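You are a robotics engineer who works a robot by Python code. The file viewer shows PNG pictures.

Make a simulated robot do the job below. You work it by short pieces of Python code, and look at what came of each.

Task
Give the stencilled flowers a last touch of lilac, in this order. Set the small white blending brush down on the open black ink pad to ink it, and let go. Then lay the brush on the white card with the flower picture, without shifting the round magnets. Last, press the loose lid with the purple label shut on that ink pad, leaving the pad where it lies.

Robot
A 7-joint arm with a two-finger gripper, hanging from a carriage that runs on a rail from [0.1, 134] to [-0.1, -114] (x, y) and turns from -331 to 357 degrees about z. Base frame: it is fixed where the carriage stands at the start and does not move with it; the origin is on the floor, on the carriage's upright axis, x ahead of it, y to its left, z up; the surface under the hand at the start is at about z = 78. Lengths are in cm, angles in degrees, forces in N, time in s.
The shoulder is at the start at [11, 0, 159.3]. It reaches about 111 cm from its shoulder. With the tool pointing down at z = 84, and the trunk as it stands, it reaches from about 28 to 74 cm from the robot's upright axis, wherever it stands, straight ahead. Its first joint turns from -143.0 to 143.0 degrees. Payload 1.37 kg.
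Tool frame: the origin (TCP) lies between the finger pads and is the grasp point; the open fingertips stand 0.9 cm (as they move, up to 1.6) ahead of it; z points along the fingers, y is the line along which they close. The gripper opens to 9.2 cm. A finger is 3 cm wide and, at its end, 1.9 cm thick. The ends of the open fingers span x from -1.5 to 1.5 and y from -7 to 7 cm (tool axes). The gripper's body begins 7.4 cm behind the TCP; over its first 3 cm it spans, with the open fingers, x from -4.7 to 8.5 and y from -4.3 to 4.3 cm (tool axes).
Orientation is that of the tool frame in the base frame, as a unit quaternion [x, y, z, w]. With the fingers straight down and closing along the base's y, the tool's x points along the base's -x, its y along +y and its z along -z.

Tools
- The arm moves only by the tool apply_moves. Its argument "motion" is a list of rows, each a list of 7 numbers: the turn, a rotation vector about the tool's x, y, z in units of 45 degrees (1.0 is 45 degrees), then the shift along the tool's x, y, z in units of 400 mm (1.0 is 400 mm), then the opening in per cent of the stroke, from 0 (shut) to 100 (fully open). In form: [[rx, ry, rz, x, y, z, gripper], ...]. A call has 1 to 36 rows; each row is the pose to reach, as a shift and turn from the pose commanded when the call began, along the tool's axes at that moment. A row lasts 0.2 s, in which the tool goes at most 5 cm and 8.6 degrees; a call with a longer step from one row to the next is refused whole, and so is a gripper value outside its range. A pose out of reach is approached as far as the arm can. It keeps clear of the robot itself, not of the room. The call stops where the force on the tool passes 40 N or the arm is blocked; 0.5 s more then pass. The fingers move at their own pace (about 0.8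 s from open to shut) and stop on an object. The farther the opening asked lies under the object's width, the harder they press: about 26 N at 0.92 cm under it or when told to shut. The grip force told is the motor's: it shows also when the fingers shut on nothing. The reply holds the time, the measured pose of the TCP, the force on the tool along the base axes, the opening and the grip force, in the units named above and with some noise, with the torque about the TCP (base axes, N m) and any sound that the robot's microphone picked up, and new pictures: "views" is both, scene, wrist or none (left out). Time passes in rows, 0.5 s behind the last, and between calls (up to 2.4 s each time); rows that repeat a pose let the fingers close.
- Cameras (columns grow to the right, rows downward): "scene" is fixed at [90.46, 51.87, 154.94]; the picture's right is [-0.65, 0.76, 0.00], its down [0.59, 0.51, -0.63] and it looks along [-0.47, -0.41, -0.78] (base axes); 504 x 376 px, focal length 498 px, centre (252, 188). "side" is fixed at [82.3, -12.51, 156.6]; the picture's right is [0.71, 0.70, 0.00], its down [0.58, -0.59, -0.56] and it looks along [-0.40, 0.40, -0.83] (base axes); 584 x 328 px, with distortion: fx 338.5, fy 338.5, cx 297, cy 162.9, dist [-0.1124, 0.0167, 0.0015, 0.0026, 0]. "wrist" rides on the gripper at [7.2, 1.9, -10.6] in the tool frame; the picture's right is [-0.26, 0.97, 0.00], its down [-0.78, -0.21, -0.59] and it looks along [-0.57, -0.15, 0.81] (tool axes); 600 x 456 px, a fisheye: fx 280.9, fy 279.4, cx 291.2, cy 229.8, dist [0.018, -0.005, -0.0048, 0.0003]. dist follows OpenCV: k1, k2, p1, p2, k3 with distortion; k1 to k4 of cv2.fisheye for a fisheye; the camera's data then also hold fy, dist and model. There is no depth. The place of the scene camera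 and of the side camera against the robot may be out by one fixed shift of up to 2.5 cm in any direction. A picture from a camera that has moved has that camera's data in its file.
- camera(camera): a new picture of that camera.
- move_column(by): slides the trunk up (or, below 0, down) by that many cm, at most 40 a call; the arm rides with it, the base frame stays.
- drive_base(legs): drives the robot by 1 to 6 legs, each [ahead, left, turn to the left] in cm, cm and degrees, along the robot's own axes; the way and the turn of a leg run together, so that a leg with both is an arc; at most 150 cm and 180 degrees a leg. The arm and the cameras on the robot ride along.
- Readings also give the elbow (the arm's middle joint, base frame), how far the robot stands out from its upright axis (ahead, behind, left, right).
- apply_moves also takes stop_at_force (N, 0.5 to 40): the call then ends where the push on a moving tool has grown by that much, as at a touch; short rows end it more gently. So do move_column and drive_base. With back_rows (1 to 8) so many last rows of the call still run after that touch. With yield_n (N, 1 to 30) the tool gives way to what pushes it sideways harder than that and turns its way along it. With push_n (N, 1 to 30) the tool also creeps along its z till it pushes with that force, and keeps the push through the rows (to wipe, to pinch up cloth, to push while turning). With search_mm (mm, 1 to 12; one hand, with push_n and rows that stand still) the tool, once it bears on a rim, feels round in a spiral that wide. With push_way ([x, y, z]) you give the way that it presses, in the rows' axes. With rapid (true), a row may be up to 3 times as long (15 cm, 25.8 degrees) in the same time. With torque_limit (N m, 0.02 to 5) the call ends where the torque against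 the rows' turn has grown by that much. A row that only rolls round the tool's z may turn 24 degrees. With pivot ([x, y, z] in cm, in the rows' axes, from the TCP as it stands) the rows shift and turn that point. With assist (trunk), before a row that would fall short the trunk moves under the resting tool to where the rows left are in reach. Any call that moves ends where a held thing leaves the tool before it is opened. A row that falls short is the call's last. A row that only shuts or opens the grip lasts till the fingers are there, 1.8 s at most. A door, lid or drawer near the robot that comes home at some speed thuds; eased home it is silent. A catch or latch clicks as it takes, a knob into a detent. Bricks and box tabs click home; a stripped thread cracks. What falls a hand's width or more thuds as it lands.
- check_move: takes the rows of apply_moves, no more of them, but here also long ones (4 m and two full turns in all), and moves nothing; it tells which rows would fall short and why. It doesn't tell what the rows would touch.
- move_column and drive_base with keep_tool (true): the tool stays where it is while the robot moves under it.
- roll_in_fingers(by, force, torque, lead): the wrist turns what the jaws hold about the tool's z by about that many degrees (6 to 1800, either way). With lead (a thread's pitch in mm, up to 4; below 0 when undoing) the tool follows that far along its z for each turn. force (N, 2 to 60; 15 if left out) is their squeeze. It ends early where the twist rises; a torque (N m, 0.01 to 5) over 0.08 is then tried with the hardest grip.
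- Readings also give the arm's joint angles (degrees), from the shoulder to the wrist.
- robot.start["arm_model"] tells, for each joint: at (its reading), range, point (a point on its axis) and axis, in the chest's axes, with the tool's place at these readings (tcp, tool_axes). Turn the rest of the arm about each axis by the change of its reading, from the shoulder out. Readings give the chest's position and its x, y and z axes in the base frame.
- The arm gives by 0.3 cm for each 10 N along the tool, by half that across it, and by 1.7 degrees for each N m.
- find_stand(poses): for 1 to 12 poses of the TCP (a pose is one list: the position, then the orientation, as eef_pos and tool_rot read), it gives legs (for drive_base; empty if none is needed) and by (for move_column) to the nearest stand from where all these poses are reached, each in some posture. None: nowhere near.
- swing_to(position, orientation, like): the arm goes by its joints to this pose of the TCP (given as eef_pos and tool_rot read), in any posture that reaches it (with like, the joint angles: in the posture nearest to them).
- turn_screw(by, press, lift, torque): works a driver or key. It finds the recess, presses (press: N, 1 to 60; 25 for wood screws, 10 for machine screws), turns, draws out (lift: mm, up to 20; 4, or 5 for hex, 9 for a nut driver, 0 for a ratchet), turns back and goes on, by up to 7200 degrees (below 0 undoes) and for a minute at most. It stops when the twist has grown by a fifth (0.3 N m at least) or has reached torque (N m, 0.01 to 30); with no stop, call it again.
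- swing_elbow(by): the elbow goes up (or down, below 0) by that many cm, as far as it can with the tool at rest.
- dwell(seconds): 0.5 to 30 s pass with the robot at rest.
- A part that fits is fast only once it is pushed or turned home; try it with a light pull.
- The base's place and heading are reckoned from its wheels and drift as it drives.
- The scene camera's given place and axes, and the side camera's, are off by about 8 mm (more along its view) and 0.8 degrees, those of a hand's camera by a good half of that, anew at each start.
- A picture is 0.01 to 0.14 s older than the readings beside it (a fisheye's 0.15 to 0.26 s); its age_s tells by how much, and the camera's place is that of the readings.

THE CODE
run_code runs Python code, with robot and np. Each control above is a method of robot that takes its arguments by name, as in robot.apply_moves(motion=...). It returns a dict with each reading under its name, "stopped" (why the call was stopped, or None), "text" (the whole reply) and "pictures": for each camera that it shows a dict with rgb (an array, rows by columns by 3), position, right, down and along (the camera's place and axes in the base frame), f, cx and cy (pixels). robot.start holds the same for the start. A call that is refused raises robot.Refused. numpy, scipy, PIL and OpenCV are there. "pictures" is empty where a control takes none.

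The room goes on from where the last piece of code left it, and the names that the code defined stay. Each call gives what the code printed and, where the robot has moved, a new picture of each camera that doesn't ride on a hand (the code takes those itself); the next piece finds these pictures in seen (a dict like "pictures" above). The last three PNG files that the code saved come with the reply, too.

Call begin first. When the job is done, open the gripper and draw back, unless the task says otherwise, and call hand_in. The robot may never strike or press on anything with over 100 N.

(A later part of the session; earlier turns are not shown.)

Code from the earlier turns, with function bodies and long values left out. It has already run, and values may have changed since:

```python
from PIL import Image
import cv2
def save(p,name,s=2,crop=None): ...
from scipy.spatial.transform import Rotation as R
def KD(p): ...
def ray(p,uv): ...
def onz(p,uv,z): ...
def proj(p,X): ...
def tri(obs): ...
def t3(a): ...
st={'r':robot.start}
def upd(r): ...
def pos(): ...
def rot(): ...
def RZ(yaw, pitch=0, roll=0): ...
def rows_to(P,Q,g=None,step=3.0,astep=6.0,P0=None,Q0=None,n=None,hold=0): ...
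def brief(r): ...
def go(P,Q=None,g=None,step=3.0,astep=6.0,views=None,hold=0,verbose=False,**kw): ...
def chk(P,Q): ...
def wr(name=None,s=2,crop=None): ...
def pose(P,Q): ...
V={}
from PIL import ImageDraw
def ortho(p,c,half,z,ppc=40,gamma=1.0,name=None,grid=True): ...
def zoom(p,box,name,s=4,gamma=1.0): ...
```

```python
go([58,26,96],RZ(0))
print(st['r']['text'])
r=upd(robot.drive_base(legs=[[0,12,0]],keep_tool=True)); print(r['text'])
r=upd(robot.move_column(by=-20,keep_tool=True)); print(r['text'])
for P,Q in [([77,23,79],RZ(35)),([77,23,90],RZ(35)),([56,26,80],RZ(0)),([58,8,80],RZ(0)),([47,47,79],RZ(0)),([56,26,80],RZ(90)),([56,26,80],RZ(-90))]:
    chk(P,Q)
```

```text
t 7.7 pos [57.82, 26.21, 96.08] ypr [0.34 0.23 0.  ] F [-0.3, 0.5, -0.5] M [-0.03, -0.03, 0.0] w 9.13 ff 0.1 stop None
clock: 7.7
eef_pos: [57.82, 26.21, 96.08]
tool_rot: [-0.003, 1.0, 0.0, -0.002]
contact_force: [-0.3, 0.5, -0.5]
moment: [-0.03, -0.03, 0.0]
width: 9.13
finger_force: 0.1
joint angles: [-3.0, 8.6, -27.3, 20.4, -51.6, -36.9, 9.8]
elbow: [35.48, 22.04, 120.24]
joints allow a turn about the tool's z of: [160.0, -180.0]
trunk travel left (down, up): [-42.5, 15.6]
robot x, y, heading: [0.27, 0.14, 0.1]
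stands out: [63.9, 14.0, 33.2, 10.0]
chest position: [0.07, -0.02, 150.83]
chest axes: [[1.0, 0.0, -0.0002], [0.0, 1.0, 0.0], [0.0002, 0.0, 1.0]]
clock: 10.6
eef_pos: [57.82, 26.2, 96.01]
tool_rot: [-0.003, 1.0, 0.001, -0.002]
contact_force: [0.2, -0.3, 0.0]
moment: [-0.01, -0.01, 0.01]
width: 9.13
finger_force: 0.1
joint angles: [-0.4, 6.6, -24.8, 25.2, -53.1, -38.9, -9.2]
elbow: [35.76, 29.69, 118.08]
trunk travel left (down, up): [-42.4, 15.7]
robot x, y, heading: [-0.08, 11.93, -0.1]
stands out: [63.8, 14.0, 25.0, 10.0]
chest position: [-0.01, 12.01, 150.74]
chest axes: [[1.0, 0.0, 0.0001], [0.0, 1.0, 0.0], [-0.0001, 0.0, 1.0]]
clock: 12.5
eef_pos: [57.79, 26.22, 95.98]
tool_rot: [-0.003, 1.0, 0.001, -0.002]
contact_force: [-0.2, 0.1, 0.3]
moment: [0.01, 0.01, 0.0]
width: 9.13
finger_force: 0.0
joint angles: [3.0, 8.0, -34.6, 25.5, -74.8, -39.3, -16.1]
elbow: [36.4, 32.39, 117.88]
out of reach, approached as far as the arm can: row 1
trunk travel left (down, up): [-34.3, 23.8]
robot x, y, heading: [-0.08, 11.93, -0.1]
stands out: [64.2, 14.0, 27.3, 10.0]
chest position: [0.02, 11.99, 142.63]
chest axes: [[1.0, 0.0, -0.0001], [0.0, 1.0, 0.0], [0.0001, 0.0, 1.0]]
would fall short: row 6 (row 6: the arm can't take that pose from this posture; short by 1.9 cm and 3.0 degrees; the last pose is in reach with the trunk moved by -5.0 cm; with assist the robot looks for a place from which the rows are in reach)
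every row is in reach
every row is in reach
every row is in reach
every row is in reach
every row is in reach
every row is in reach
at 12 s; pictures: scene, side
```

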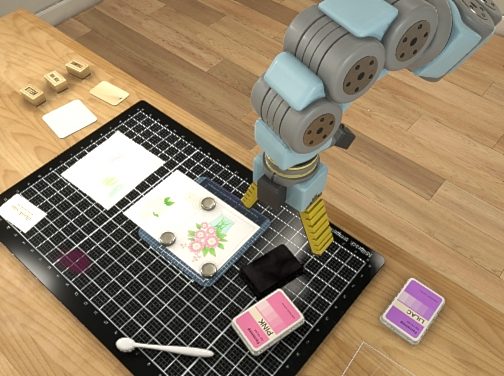

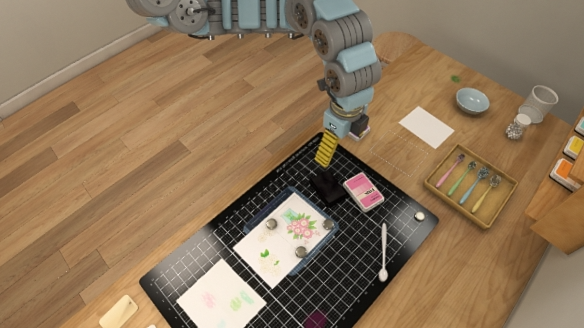

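```python
C={}
for nm,P,y in [('c0',[59,26,89],0),('c1',[56,29,89],50),('c2',[56,30,89],95),('c3',[55,27,89],135),('c4',[58,24,89],-45),('c5',[57,23,89],-90),('c6',[55,24,89],-130)]:
    if nm=='c4': go([58,26,90],RZ(20),astep=8)
    go(P,RZ(y),astep=7,hold=2); C[nm]=wr()
    print(st['r']['joint angles'])
ims=[Image.fromarray(np.array(C[k]['rgb'],np.uint8)) for k in C]
M=Image.new('RGB',(1800,1368))
for i,im in enumerate(ims): M.paste(im,((i%3)*600,(i//3)*456))
M.save('a.png')
```

```text
t 13.5 pos [59.08, 26.02, 89.14] ypr [0.34 0.11 0.  ] F [-0.2, 0.2, -0.3] M [0.01, 0.03, 0.01] w 9.13 ff 0.0 stop None
[9.2, 6.4, -31.7, 22.8, -63.7, -36.7, -10.7]
t 15.6 pos [56.01, 28.99, 88.83] ypr [49.9  -0.06 -0.15] F [0.9, 0.2, -0.1] M [0.02, -0.01, -0.02] w 9.13 ff 0.0 stop None
[-0.5, 5.8, -30.3, 24.9, -63.6, -37.2, -58.6]
t 17.5 pos [56.08, 30.04, 88.97] ypr [94.94  0.    0.  ] F [-0.5, 0.3, 1.0] M [0.02, 0.0, 0.0] w 9.13 ff 0.1 stop None
[-3.2, 6.3, -28.4, 25.2, -60.6, -38.2, -101.6]
t 19.3 pos [54.82, 26.9, 89.16] ypr [135.08  -0.15  -0.06] F [-0.5, -0.3, -0.7] M [0.0, 0.02, -0.02] w 9.13 ff 0.1 stop None
[-1.2, 5.3, -30.5, 26.3, -65.7, -37.6, -148.3]
t 22.7 pos [57.95, 26.14, 89.84] ypr [19.92  0.15 -0.21] F [-0.4, -0.3, -0.4] M [0.0, -0.05, 0.0] w 9.13 ff 0.1 stop None
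t 25.1 pos [58.16, 23.97, 89.2] ypr [-45.39   0.09   0.21] F [-0.5, -0.1, 0.8] M [0.01, 0.0, -0.03] w 9.13 ff 0.0 stop None
[6.5, 6.1, -30.1, 24.7, -62.8, -37.5, 30.7]
t 27.0 pos [57.06, 22.99, 88.99] ypr [-89.84  -0.08   0.08] F [0.3, -0.1, 0.2] M [0.02, 0.0, -0.01] w 9.13 ff 0.0 stop None
[6.4, 5.4, -31.3, 25.4, -66.2, -37.0, 72.2]
t 28.8 pos [54.81, 23.97, 89.11] ypr [-130.31    0.05   -0.1 ] F [-0.8, -1.6, 0.2] M [-0.01, -0.02, -0.02] w 9.13 ff 0.1 stop None
[2.4, 4.8, -32.1, 26.7, -69.0, -37.0, 111.7]
at 29 s; pictures: scene, side, a.png
```

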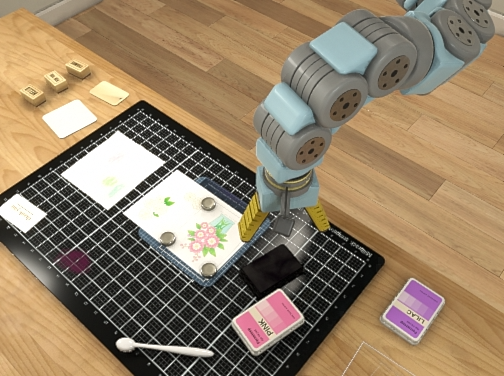

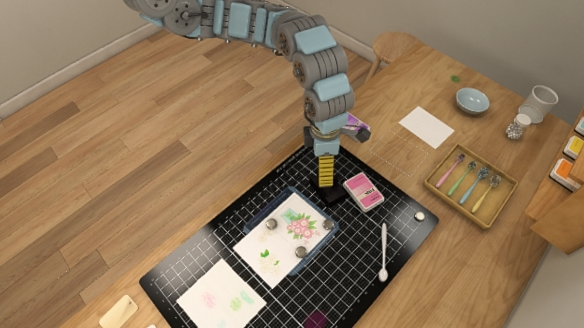

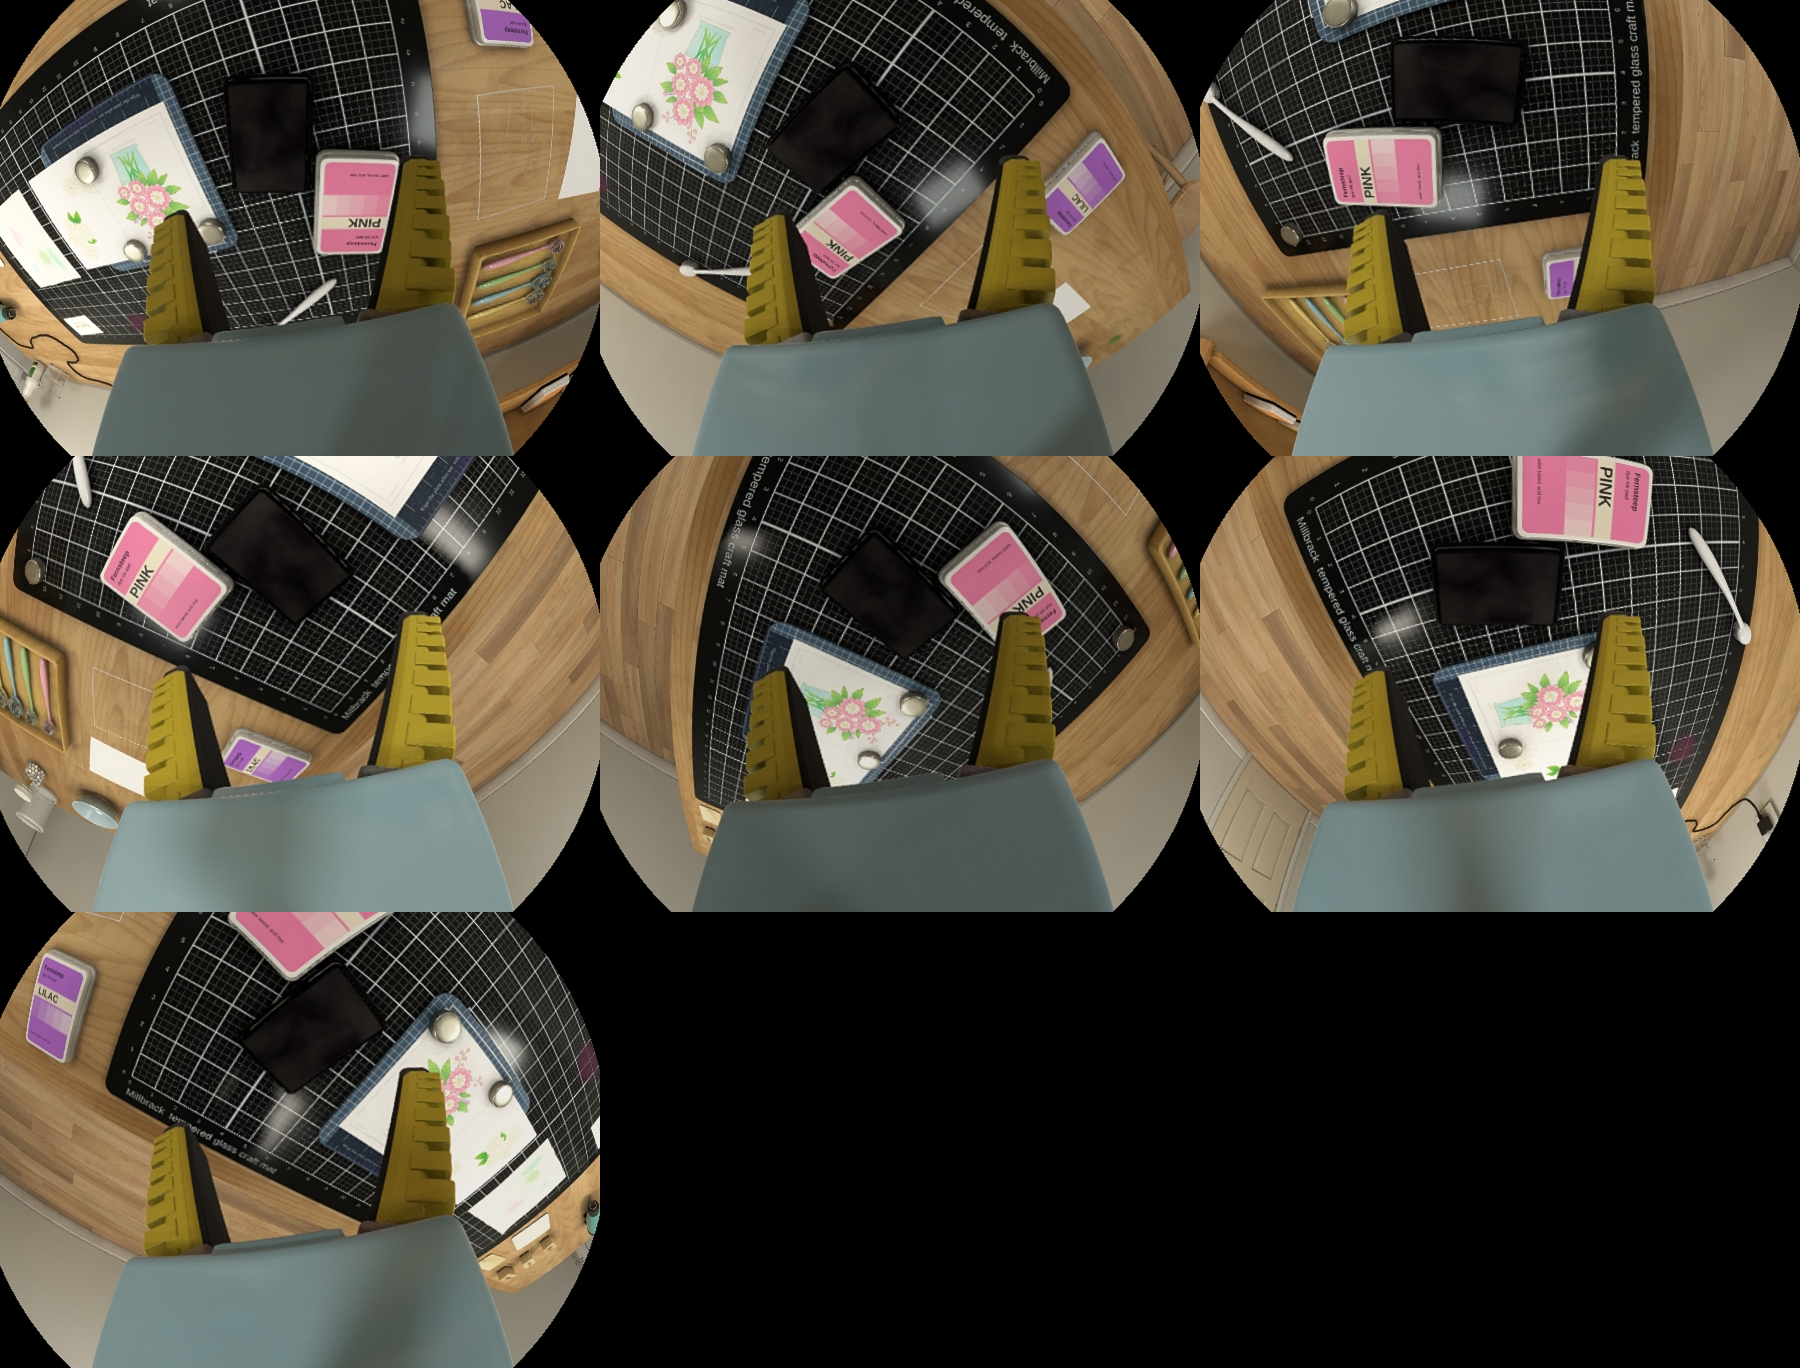

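```python
ortho(C['c0'],(56,28),(15,15),78.3,ppc=32,gamma=0.7,name='a.png')
ortho(C['c3'],(56,28),(15,15),78.3,ppc=32,gamma=0.7,name='b.png')
ortho(C['c5'],(56,28),(15,15),78.3,ppc=32,gamma=0.7,name='c.png')
go([58,26,92],RZ(0),astep=8)
```

```text
t 32.7 pos [58.13, 25.99, 91.85] ypr [ 0.34 -0.23 -0.12] F [0.7, 0.6, -0.2] M [0.0, 0.0, 0.0] w 9.13 ff 0.1 stop None
at 33 s; pictures: scene, side, a.png, b.png, c.png
```

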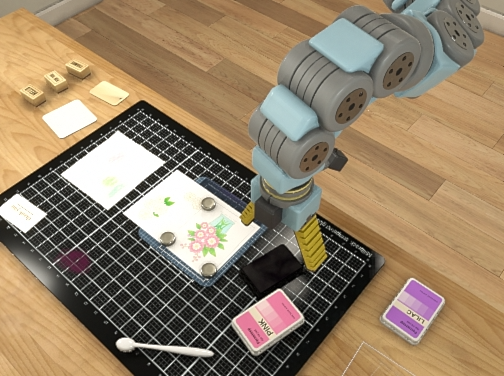

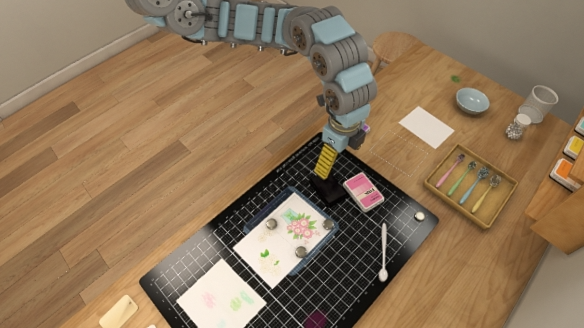

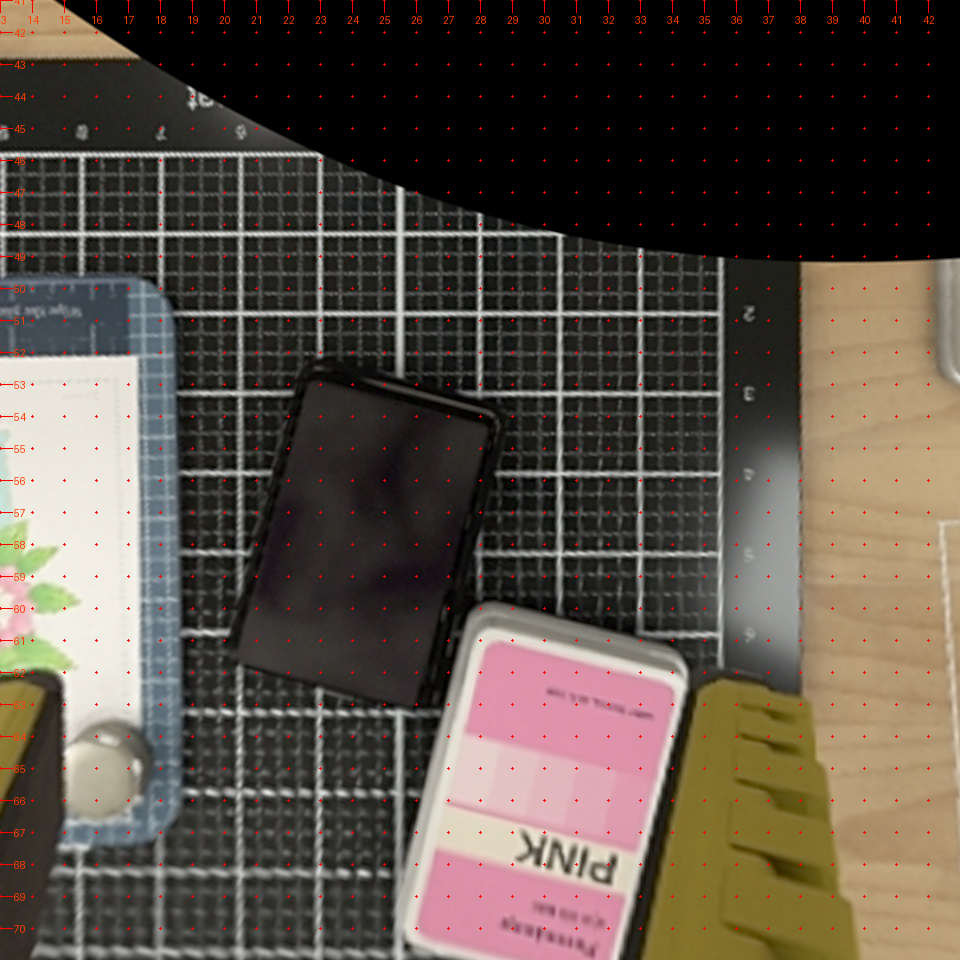

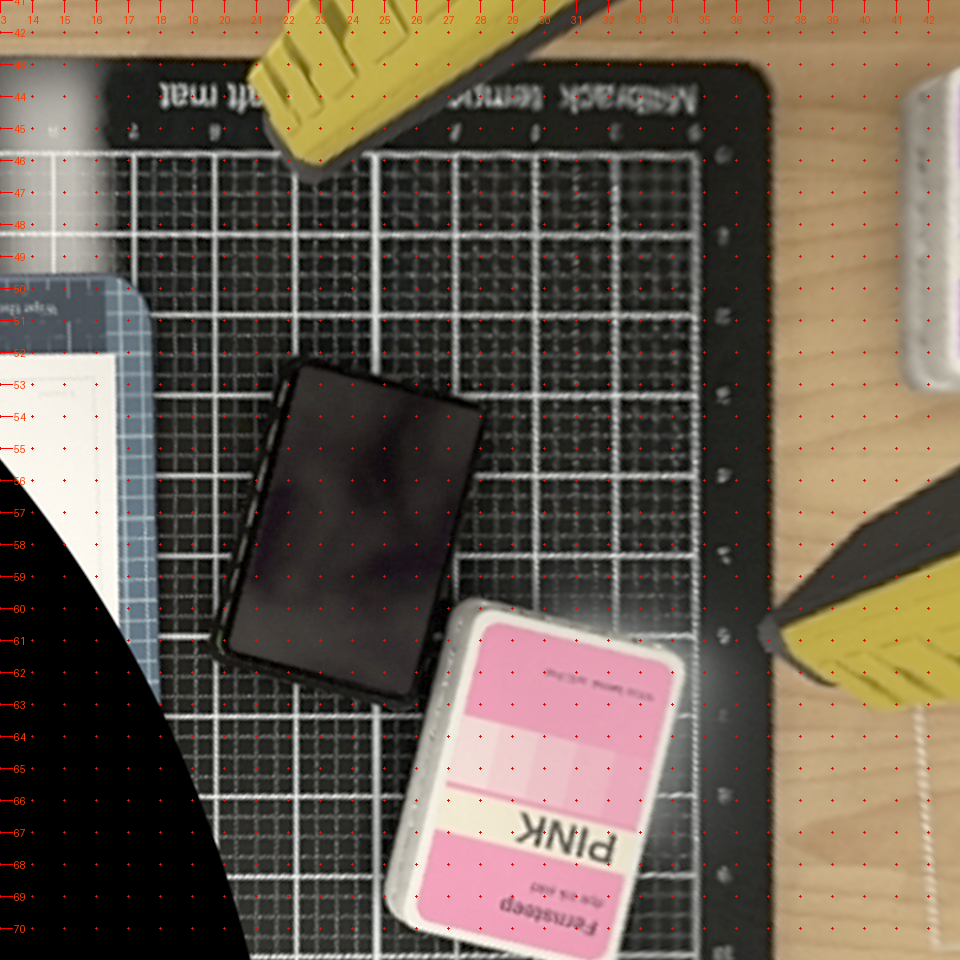

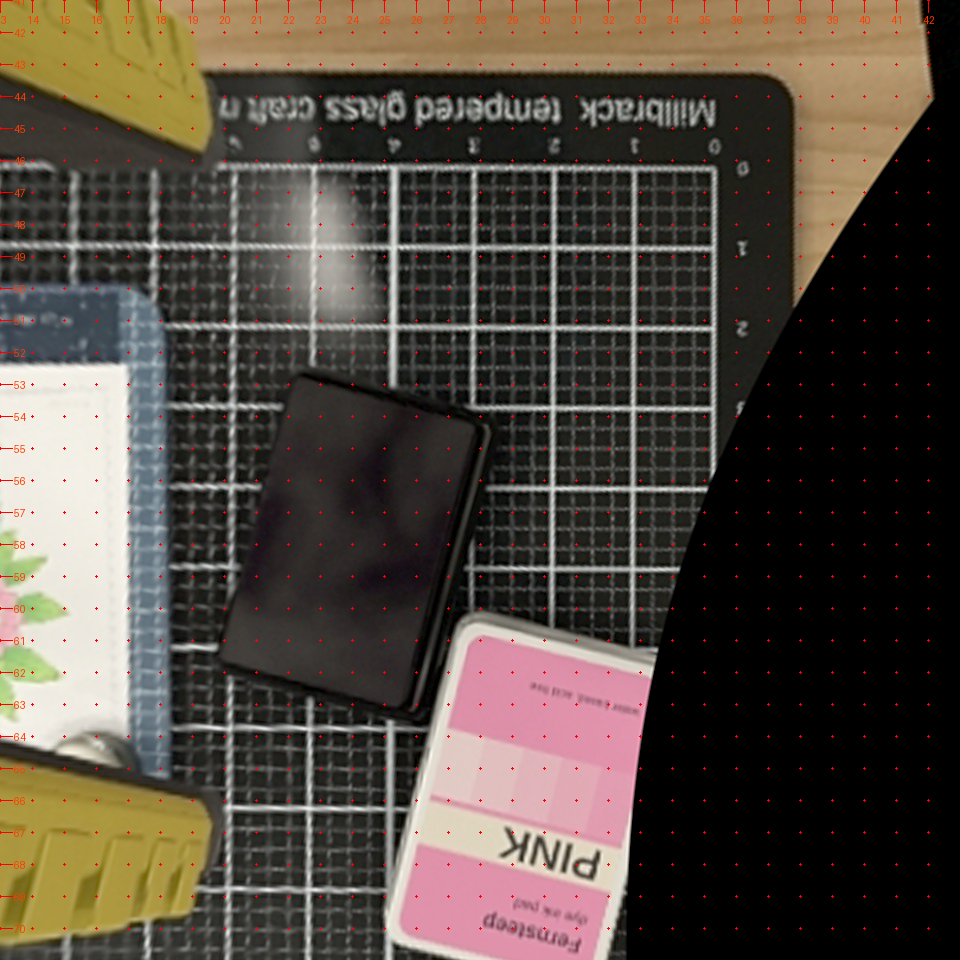

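```python
from scipy.optimize import least_squares
from scipy import ndimage as ndi
def crossings(p,x0=45.9,y0=35.2,pit=2.5,z=78.3,win=0.7,ang=0):
    ppc=20; c=(62,20); half=(20,20)
    im=np.array(ortho(p,c,half,z,ppc,grid=False)).astype(float).min(2)
    h=ndi.gaussian_filter(im,(1.3,7))-ndi.gaussian_filter(im,(5,7)); v=ndi.gaussian_filter(im,(7,1.3))-ndi.gaussian_filter(im,(7,5))
    bg=ndi.gaussian_filter(im,8)
    resp=np.sqrt(np.clip(h,0,None)*np.clip(v,0,None))
    col=np.array(ortho(p,c,half,z,ppc,grid=False)).astype(float); sat=ndi.maximum_filter(ndi.gaussian_filter(col.max(2)-col.min(2),2),21)
    out=[]
    for i in range(1,14):
        for j in range(1,14):
            X=x0+pit*i;Y=y0-pit*j
            r0=int(round((X-c[0]+half[0])*ppc));c0=int(round((Y-c[1]+half[1])*ppc));w=int(win*ppc)
            if r0-w<1 or c0-w<1 or r0+w>=im.shape[0]-1 or c0+w>=im.shape[1]-1: continue
            sub=resp[r0-w:r0+w+1,c0-w:c0+w+1]; a,b=np.unravel_index(sub.argmax(),sub.shape)
            if a in(0,2*w) or b in (0,2*w): continue
            a+=r0-w;b+=c0-w
            if resp[a,b]<14 or bg[a,b]>90 or sat[a,b]>22: continue
            da=0.5*(h[a-1,b]-h[a+1,b])/(h[a-1,b]-2*h[a,b]+h[a+1,b]); db=0.5*(v[a,b-1]-v[a,b+1])/(v[a,b-1]-2*v[a,b]+v[a,b+1])
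            if abs(da)>1.5 or abs(db)>1.5: continue
            P=[c[0]-half[0]+(a+da)/ppc,c[1]-half[1]+(b+db)/ppc,z]
            uv=proj(p,P)[0]
            if not(5<uv[0]<595 and 5<uv[1]<450): continue
            out.append((i,j,uv[0],uv[1]))
    return np.array(out)
def corr(p,h):
    # h: 3 rot (rad, camera axes) + 3 shift (cm, camera axes)
    q=dict(p); M=np.array([p['right'],p['down'],p['along']]).T
    U,_,Vt=np.linalg.svd(M);M=U@Vt
    M2=M@R.from_rotvec(h[:3]).as_matrix()
    q['position']=np.array(p['position'])+M@h[3:6]; q['right'],q['down'],q['along']=M2.T
    return q
def gridpts(ij,g):
    x0,y0,z,ang,pit=g
    a=ij[:,0]*pit;b=-ij[:,1]*pit
    return np.c_[x0+a*np.cos(ang)-b*np.sin(ang),y0+a*np.sin(ang)+b*np.cos(ang),np.full(len(a),z)]
OB={k:crossings(C[k]) for k in C}
print({k:len(v) for k,v in OB.items()})
keys=list(C)
def res(x):
    h=x[:6];g=x[6:11];out=[]
    for n,k in enumerate(keys):
        e=x[11+6*n:17+6*n]
        q=corr(corr(C[k],h),e)
        out.append(((proj(q,gridpts(OB[k][:,:2],g))-OB[k][:,2:])/0.3).ravel())
        out.append(np.r_[e[:3]/0.002,e[3:]/0.05])
    out.append(np.r_[h[:3]/0.008,h[3:]/0.4])
    return np.concatenate(out)
x0=np.r_[np.zeros(6),45.9,35.2,78.3,0,2.5,np.zeros(6*len(keys))]
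sol=least_squares(res,x0,loss='soft_l1',f_scale=2,x_scale='jac')
H=sol.x[:6];G=sol.x[6:11]
print(np.degrees(H[:3]),H[3:],G.round(4).tolist())
for n,k in enumerate(keys):
    e=sol.x[11+6*n:17+6*n];q=corr(corr(C[k],H),e)
    rr=np.linalg.norm(proj(q,gridpts(OB[k][:,:2],G))-OB[k][:,2:],axis=1)
    print(k,np.degrees(e[:3]),e[3:],np.median(rr),(rr>1).sum())
cov=np.linalg.inv(sol.jac.T@sol.jac);print(np.sqrt(np.diag(cov))[:11].round(4).tolist())
```

```text
{'c0': 67, 'c1': 71, 'c2': 63, 'c3': 48, 'c4': 69, 'c5': 78, 'c6': 70}
[-0.18 -0.31  0.01] [-0.09  0.1   0.04] [45.8941, 35.2623, 78.1924, -0.006, 2.524]
c0 [ 0.15 -0.2  -0.07] [-0.03  0.1  -0.01] 0.1342256430327544 2
c1 [ 0.03 -0.04  0.21] [-0.01 -0.02  0.04] 0.10592981855716656 1
c2 [ 0.06 -0.02  0.18] [ 0.12  0.01 -0.03] 0.0967989260595372 1
c3 [-0.14 -0.2   0.17] [-0.01  0.    0.02] 0.0876324079650179 0
c4 [ 0.04  0.18 -0.05] [-0.03  0.08 -0.06] 0.11919287452601962 4
c5 [-0.09  0.04 -0.16] [-0.03 -0.06  0.02] 0.12675930964246365 3
c6 [-0.07  0.22 -0.33] [ 0.03 -0.11  0.01] 0.12323244335516706 5
[0.0009, 0.0046, 0.0063, 0.0505, 0.2484, 0.3311, 0.217, 0.2025, 0.5768, 0.0078, 0.0499]
at 33 s; pictures: none, as the robot has not moved
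```

```python
go([60,26,85],RZ(0),hold=2); C['c7']=wr()
go([68,24,99],RZ(-15),hold=2); C['c8']=wr()
go([74,23,92],RZ(-55),hold=2); 
r=upd(robot.move_column(by=-12,keep_tool=True)); print(r['text'])
go([78,21,90],RZ(-55),hold=2); C['b0']=wr('a.png'); print(st['r']['text'])
chk([78,21,79],RZ(-55))
```

```text
t 33.9 pos [60.03, 26.05, 84.94] ypr [ 0.23  0.   -0.23] F [0.4, 0.3, -0.2] M [0.0, 0.0, -0.03] w 9.13 ff 0.1 stop None
t 35.8 pos [67.87, 23.84, 99.13] ypr [-15.06  -0.1    0.13] F [-1.1, 0.8, -0.4] M [0.01, 0.02, 0.02] w 9.13 ff 0.1 stop None
t 37.6 pos [74.07, 23.08, 91.86] ypr [-55.28   0.51  -0.01] F [0.8, 0.0, 0.2] M [0.02, -0.04, -0.03] w 9.13 ff 0.0 stop None
clock: 39.9
eef_pos: [74.09, 23.11, 91.87]
tool_rot: [0.464, 0.886, 0.002, -0.003]
contact_force: [0.6, -0.8, 0.1]
moment: [-0.01, 0.0, 0.0]
width: 9.13
finger_force: 0.1
joint angles: [26.2, 19.8, -27.9, 12.3, -28.0, -39.3, 66.9]
elbow: [51.82, 18.28, 113.7]
trunk travel left (down, up): [-23.4, 34.7]
robot x, y, heading: [-0.08, 11.93, -0.1]
stands out: [80.7, 14.0, 20.4, 13.7]
chest position: [0.01, 12.09, 131.91]
chest axes: [[1.0, 0.0001, -0.0001], [-0.0001, 1.0, 0.0], [0.0001, 0.0, 1.0]]
t 40.8 pos [77.88, 21.02, 89.96] ypr [-54.67  -0.06  -0.61] F [0.0, -0.7, -0.6] M [-0.01, -0.01, 0.02] w 9.13 ff 0.1 stop None
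clock: 40.8
eef_pos: [77.88, 21.02, 89.96]
tool_rot: [0.459, 0.888, -0.005, -0.002]
contact_force: [0.0, -0.7, -0.6]
mean force: [0.95, 0.7, -0.78]
moment: [-0.01, -0.01, 0.02]
width: 9.13
finger_force: 0.1
joint angles: [25.5, 25.0, -22.9, 5.8, -11.2, -34.3, 71.6]
elbow: [56.59, 14.56, 116.93]
joints allow a turn about the tool's z of: [110.0, -240.0]
trunk travel left (down, up): [-23.4, 34.7]
robot x, y, heading: [-0.08, 11.93, -0.1]
stands out: [84.5, 14.0, 18.5, 14.1]
chest position: [-0.11, 12.01, 131.62]
chest axes: [[1.0, -0.0001, -0.0002], [0.0001, 1.0, 0.0], [0.0002, 0.0, 1.0]]
every row is in reach
at 41 s; pictures: scene, side, a.png
```

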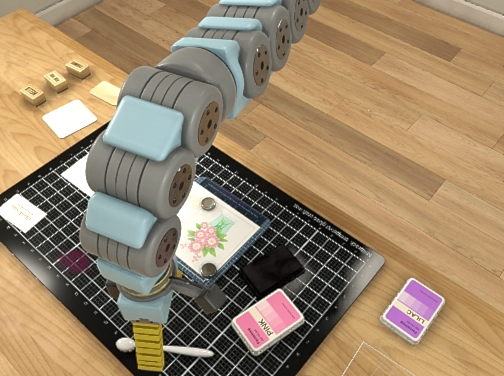

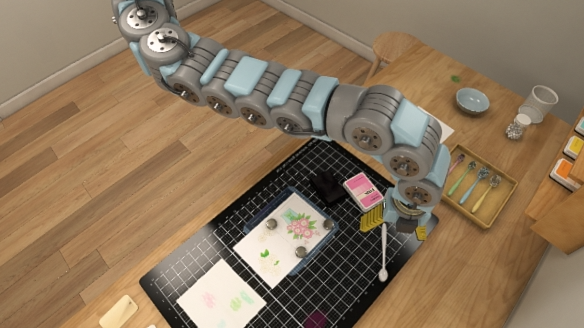

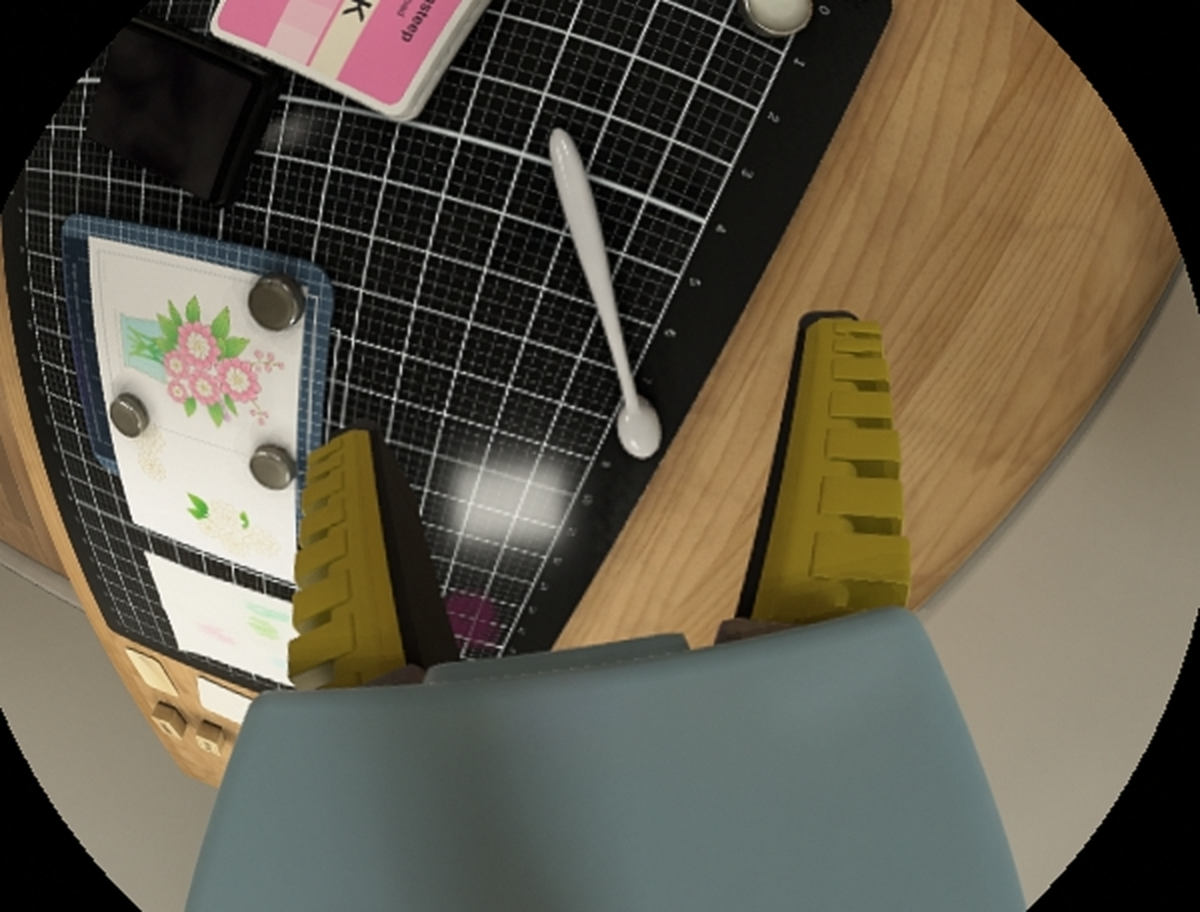

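```python
go([80,20,85],RZ(-55),hold=2); C['b1']=wr()
go([78,20,86],RZ(35),astep=8,hold=2); C['b2']=wr()
go([73.5,17,84],RZ(35),hold=2); C['b3']=wr()
zoom(C['b1'],(200,0,420,260),'a.png',4,0.8)
zoom(C['b2'],(120,60,480,300),'b.png',4,0.8)
zoom(C['b3'],(140,160,460,340),'c.png',4,0.8)
```

```text
t 41.9 pos [80.11, 19.94, 84.89] ypr [-55.18   0.01   0.51] F [0.5, 0.4, -0.3] M [-0.05, 0.01, 0.01] w 9.13 ff 0.0 stop None
t 44.8 pos [78.07, 20.01, 86.18] ypr [35.28  0.11  0.03] F [0.2, -0.1, 0.4] M [-0.04, -0.02, 0.02] w 9.13 ff 0.0 stop None
t 45.9 pos [73.53, 16.93, 83.92] ypr [34.8  -0.08 -0.14] F [1.0, -0.1, 0.1] M [0.0, 0.01, -0.01] w 9.13 ff 0.1 stop None
at 46 s; pictures: scene, side, a.png, b.png, c.png
```

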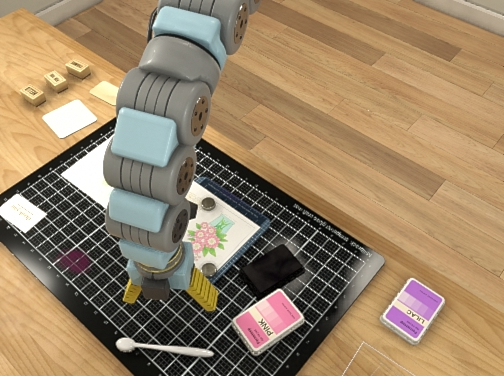

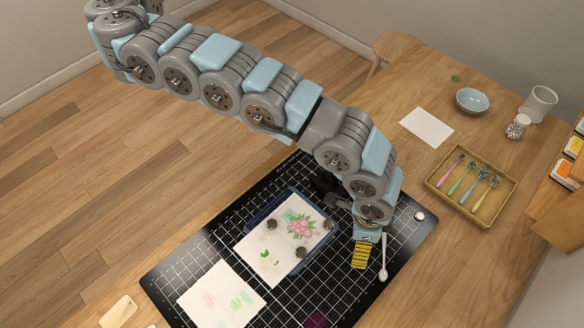

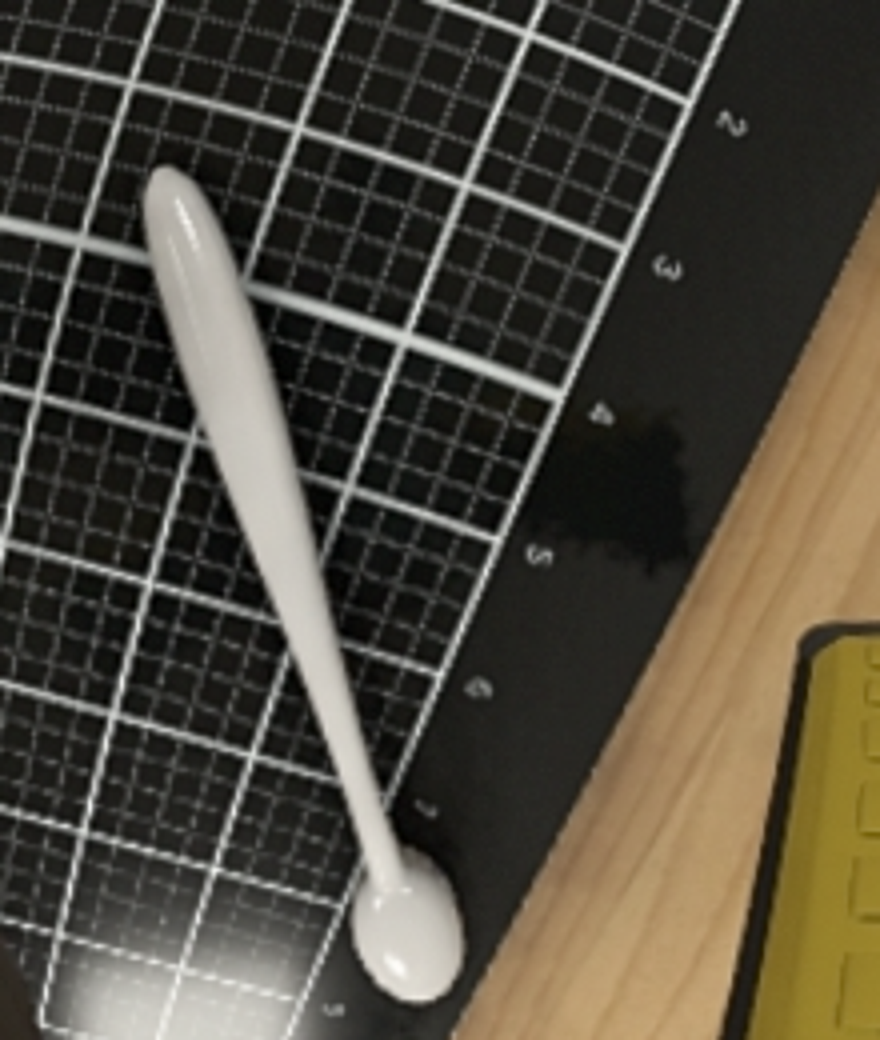

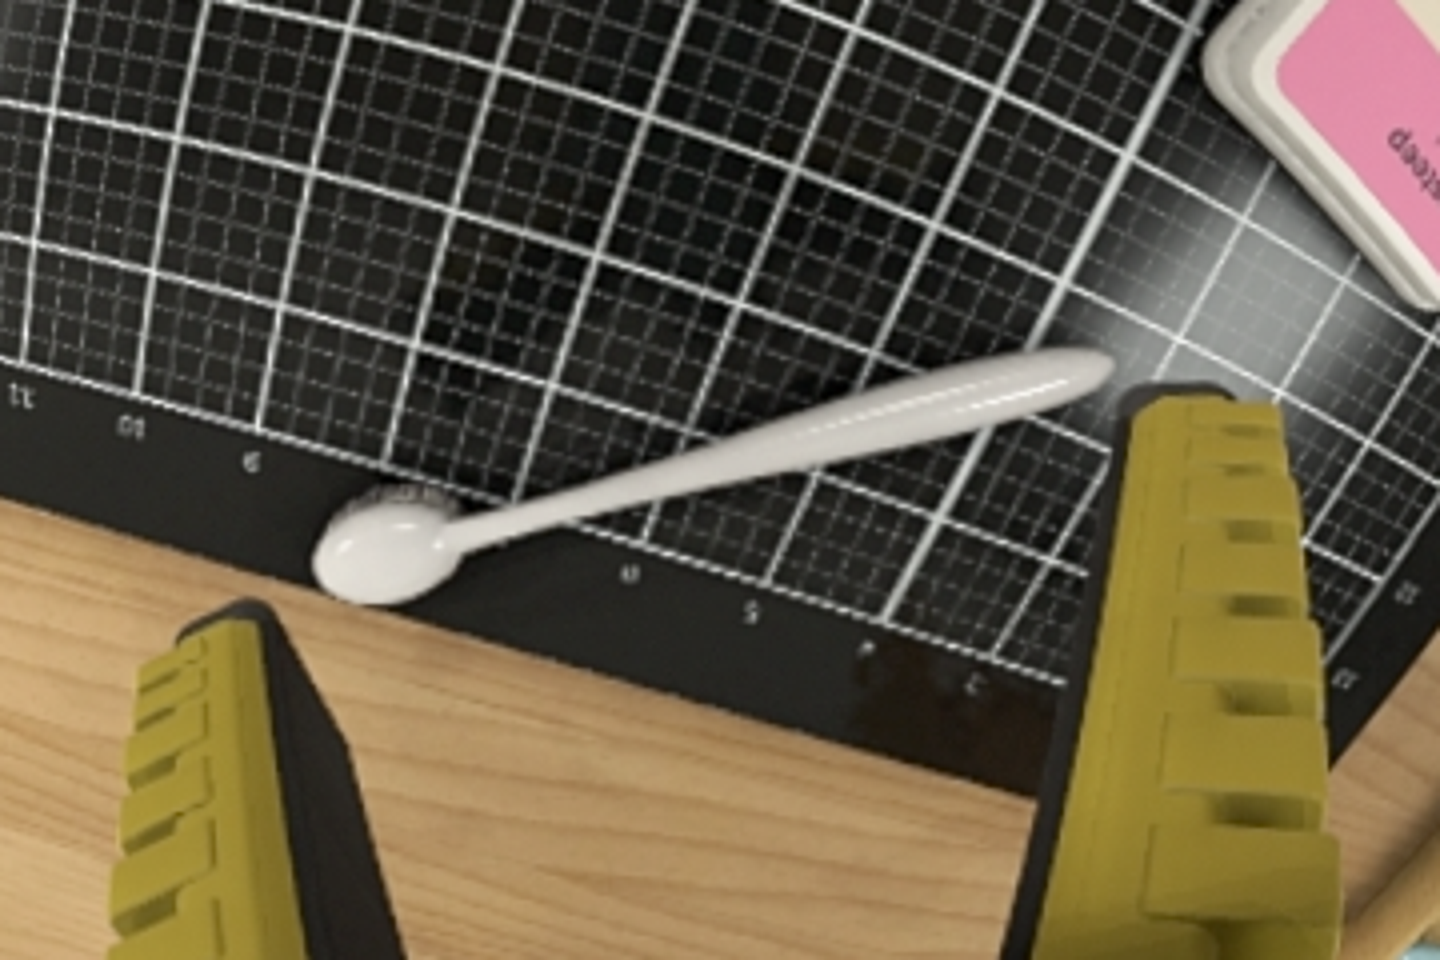

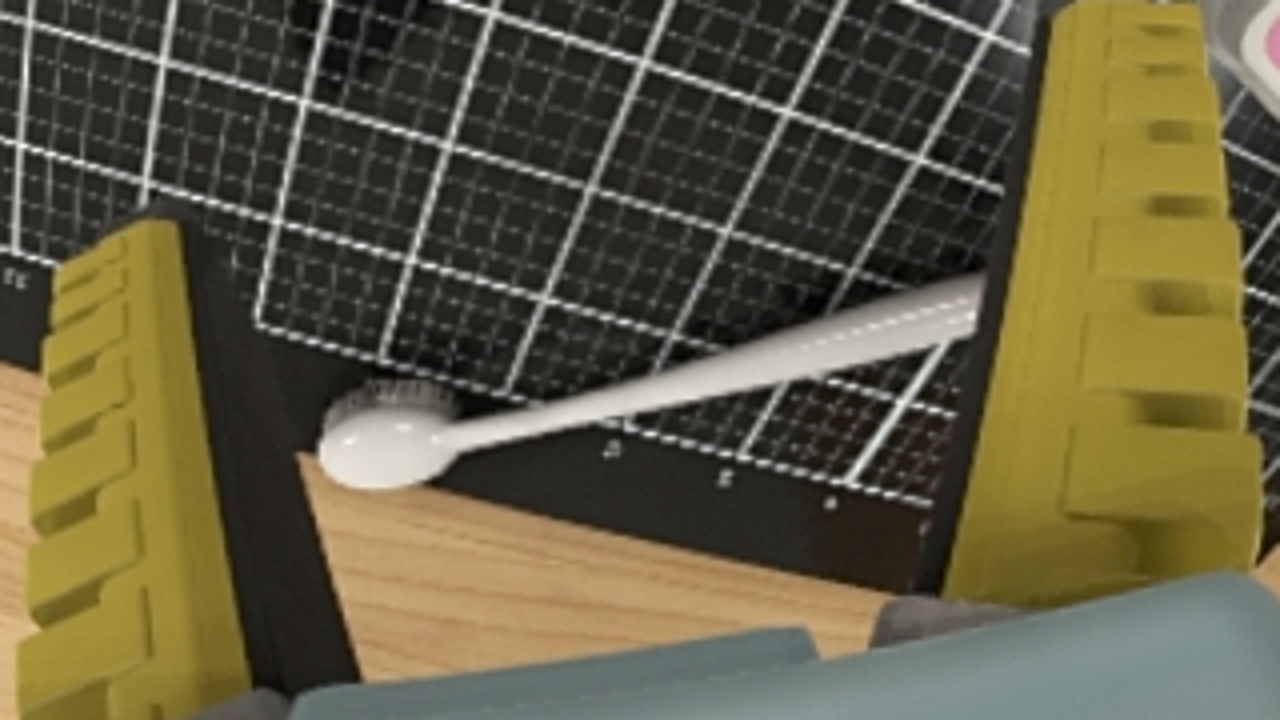

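```python
def crossings(p,G,win=0.7,c=None):
    z=G[2]; ppc=20
    if c is None: c=onz(p,(291,150),z)[0][:2]
    half=(18,18)
    col=np.array(ortho(p,c,half,z,ppc,grid=False)).astype(float); im=col.min(2)
    h=ndi.gaussian_filter(im,(1.3,7))-ndi.gaussian_filter(im,(5,7)); v=ndi.gaussian_filter(im,(7,1.3))-ndi.gaussian_filter(im,(7,5))
    bg=ndi.gaussian_filter(im,8)
    resp=np.sqrt(np.clip(h,0,None)*np.clip(v,0,None))
    sat=ndi.maximum_filter(ndi.gaussian_filter(col.max(2)-col.min(2),2),21)
    out=[]
    for i in range(1,13):
        for j in range(1,22):
            X,Y,_=gridpts(np.array([[i,j]]),G)[0]
            r0=int(round((X-c[0]+half[0])*ppc));c0=int(round((Y-c[1]+half[1])*ppc));w=int(win*ppc)
            if r0-w<1 or c0-w<1 or r0+w>=im.shape[0]-1 or c0+w>=im.shape[1]-1: continue
            sub=resp[r0-w:r0+w+1,c0-w:c0+w+1]; a,b=np.unravel_index(sub.argmax(),sub.shape)
            if a in(0,2*w) or b in (0,2*w): continue
            a+=r0-w;b+=c0-w
            if resp[a,b]<14 or bg[a,b]>90 or sat[a,b]>22: continue
            da=0.5*(h[a-1,b]-h[a+1,b])/(h[a-1,b]-2*h[a,b]+h[a+1,b]); db=0.5*(v[a,b-1]-v[a,b+1])/(v[a,b-1]-2*v[a,b]+v[a,b+1])
            if abs(da)>1.5 or abs(db)>1.5: continue
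            P=[c[0]-half[0]+(a+da)/ppc,c[1]-half[1]+(b+db)/ppc,z]
            uv=proj(p,P)[0]
            if not(5<uv[0]<595 and 5<uv[1]<450): continue
            out.append((i,j,uv[0],uv[1]))
    return np.array(out)
keys=list(C)
OB={k:crossings(corr(C[k],H),G) for k in C}
print({k:len(v) for k,v in OB.items()})
x0=np.r_[H,G,np.zeros(6*len(keys))]
sol=least_squares(res,x0,loss='soft_l1',f_scale=2,x_scale='jac',max_nfev=60)
H=sol.x[:6];G=sol.x[6:11]
print(np.degrees(H[:3]),H[3:],G.round(4).tolist())
CC={}
for n,k in enumerate(keys):
    e=sol.x[11+6*n:17+6*n];q=corr(corr(C[k],H),e);CC[k]=q
    rr=np.linalg.norm(proj(q,gridpts(OB[k][:,:2],G))-OB[k][:,2:],axis=1)
    print(k,np.degrees(e[:3]),e[3:],np.median(rr).round(2),(rr>1).sum())
def Z(box,s,xy): return np.array([box[0]+(xy[0]+.5)/s-.5,box[1]+(xy[1]+.5)/s-.5])
b1=lambda *a:Z((200,0),4,a); b2=lambda *a:Z((120,60),4,a); b3=lambda *a:Z((140,160),4,a); b0=lambda *a:Z((0,0),2,a)
print('head',tri([(CC['b1'],b1(409,935)),(CC['b2'],b2(388,553)),(CC['b3'],b3(388,449)),(CC['b0'],b0(639,430))]))
print('tail',tri([(CC['b1'],b1(163,168)),(CC['b2'],b2(1115,366)),(CC['b0'],b0(557,129))]))
print('tip',tri([(CC['b1'],b1(422,1000)),(CC['b2'],b2(314,568)),(CC['b3'],b3(319,458))]))
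print('neck',tri([(CC['b1'],b1(388,885)),(CC['b2'],b2(455,540)),(CC['b3'],b3(447,440))]))
ortho(CC['b1'],(78,20),(8,8),79,ppc=60,name='a.png')
```

```text
{'c0': 57, 'c1': 44, 'c2': 48, 'c3': 38, 'c4': 54, 'c5': 51, 'c6': 44, 'c7': 48, 'c8': 53, 'b0': 40, 'b1': 34, 'b2': 33, 'b3': 46}
[-0.15 -0.12 -0.2 ] [-0.11  0.09  0.04] [45.7705, 35.2906, 78.0018, -0.0015, 2.5436]
c0 [ 0.14 -0.2  -0.04] [-0.04  0.09 -0.01] 0.14 4
c1 [ 0.06 -0.07  0.21] [ 0.   -0.03  0.04] 0.1 3
c2 [ 0.02 -0.03  0.2 ] [ 0.11 -0.01 -0.02] 0.12 2
c3 [-0.11 -0.2   0.17] [-0.03 -0.01  0.03] 0.1 2
c4 [ 0.03  0.13 -0.05] [-0.03  0.05 -0.07] 0.1 3
c5 [-0.05  0.01 -0.17] [-0.02 -0.07  0.02] 0.12 2
c6 [-0.03  0.18 -0.34] [ 0.03 -0.11  0.01] 0.1 2
c7 [ 0.23 -0.06 -0.09] [-0.03  0.08 -0.04] 0.15 2
c8 [-0.05  0.17  0.07] [ 0.05  0.02 -0.05] 0.12 2
b0 [-0.13 -0.08  0.09] [-0.01  0.05 -0.01] 0.1 3
b1 [ 0.07 -0.08 -0.04] [-0.02 -0.03  0.03] 0.09 0
b2 [-0.07  0.01  0.15] [-0.01 -0.01  0.05] 0.06 0
b3 [-0.05  0.31 -0.42] [ 0.04 -0.03 -0.01] 0.08 1
head (array([82.44, 15.48, 79.22]), [array([-0.1, -0. ]), array([-0.2,  0.4]), array([ 0. , -0.2]), array([-0.1, -0.1])])
tail (array([74.67, 26.49, 78.47]), [array([-0.3, -0.1]), array([-0.3,  0.2]), array([-0.1, -0.2])])
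tip (array([83.17, 14.21, 79.29]), [array([-0.3, -0.5]), array([0. , 0.4]), array([-0.4,  0. ])])
neck (array([81.65, 16.54, 79.38]), [array([-0.1, -0.6]), array([-1.2, -0.1]), array([0.7, 0.3])])
at 46 s; pictures: a.png
```

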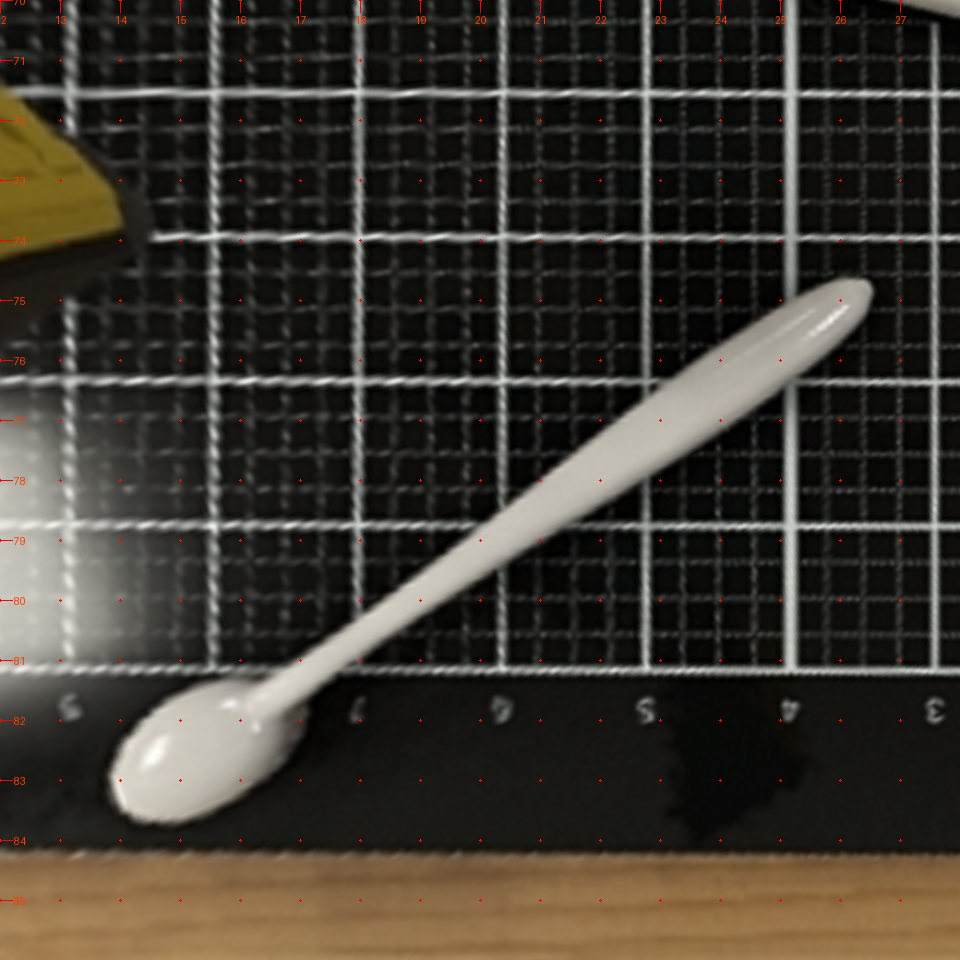

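```python
def mosaic(ims,name,n=3):
    w,h=ims[0].size; M=Image.new('RGB',(w*n,h*((len(ims)+n-1)//n)))
    for i,im in enumerate(ims): M.paste(im,((i%n)*w,(i//n)*h))
    M.save(name)
mosaic([ortho(CC[k],(57.5,24.3),(6.5,5.5),79.6,ppc=50,gamma=0.45) for k in ['c7','c1','c2','c3','c5','c6']],'a.png')
```

```text
at 46 s; pictures: a.png
```

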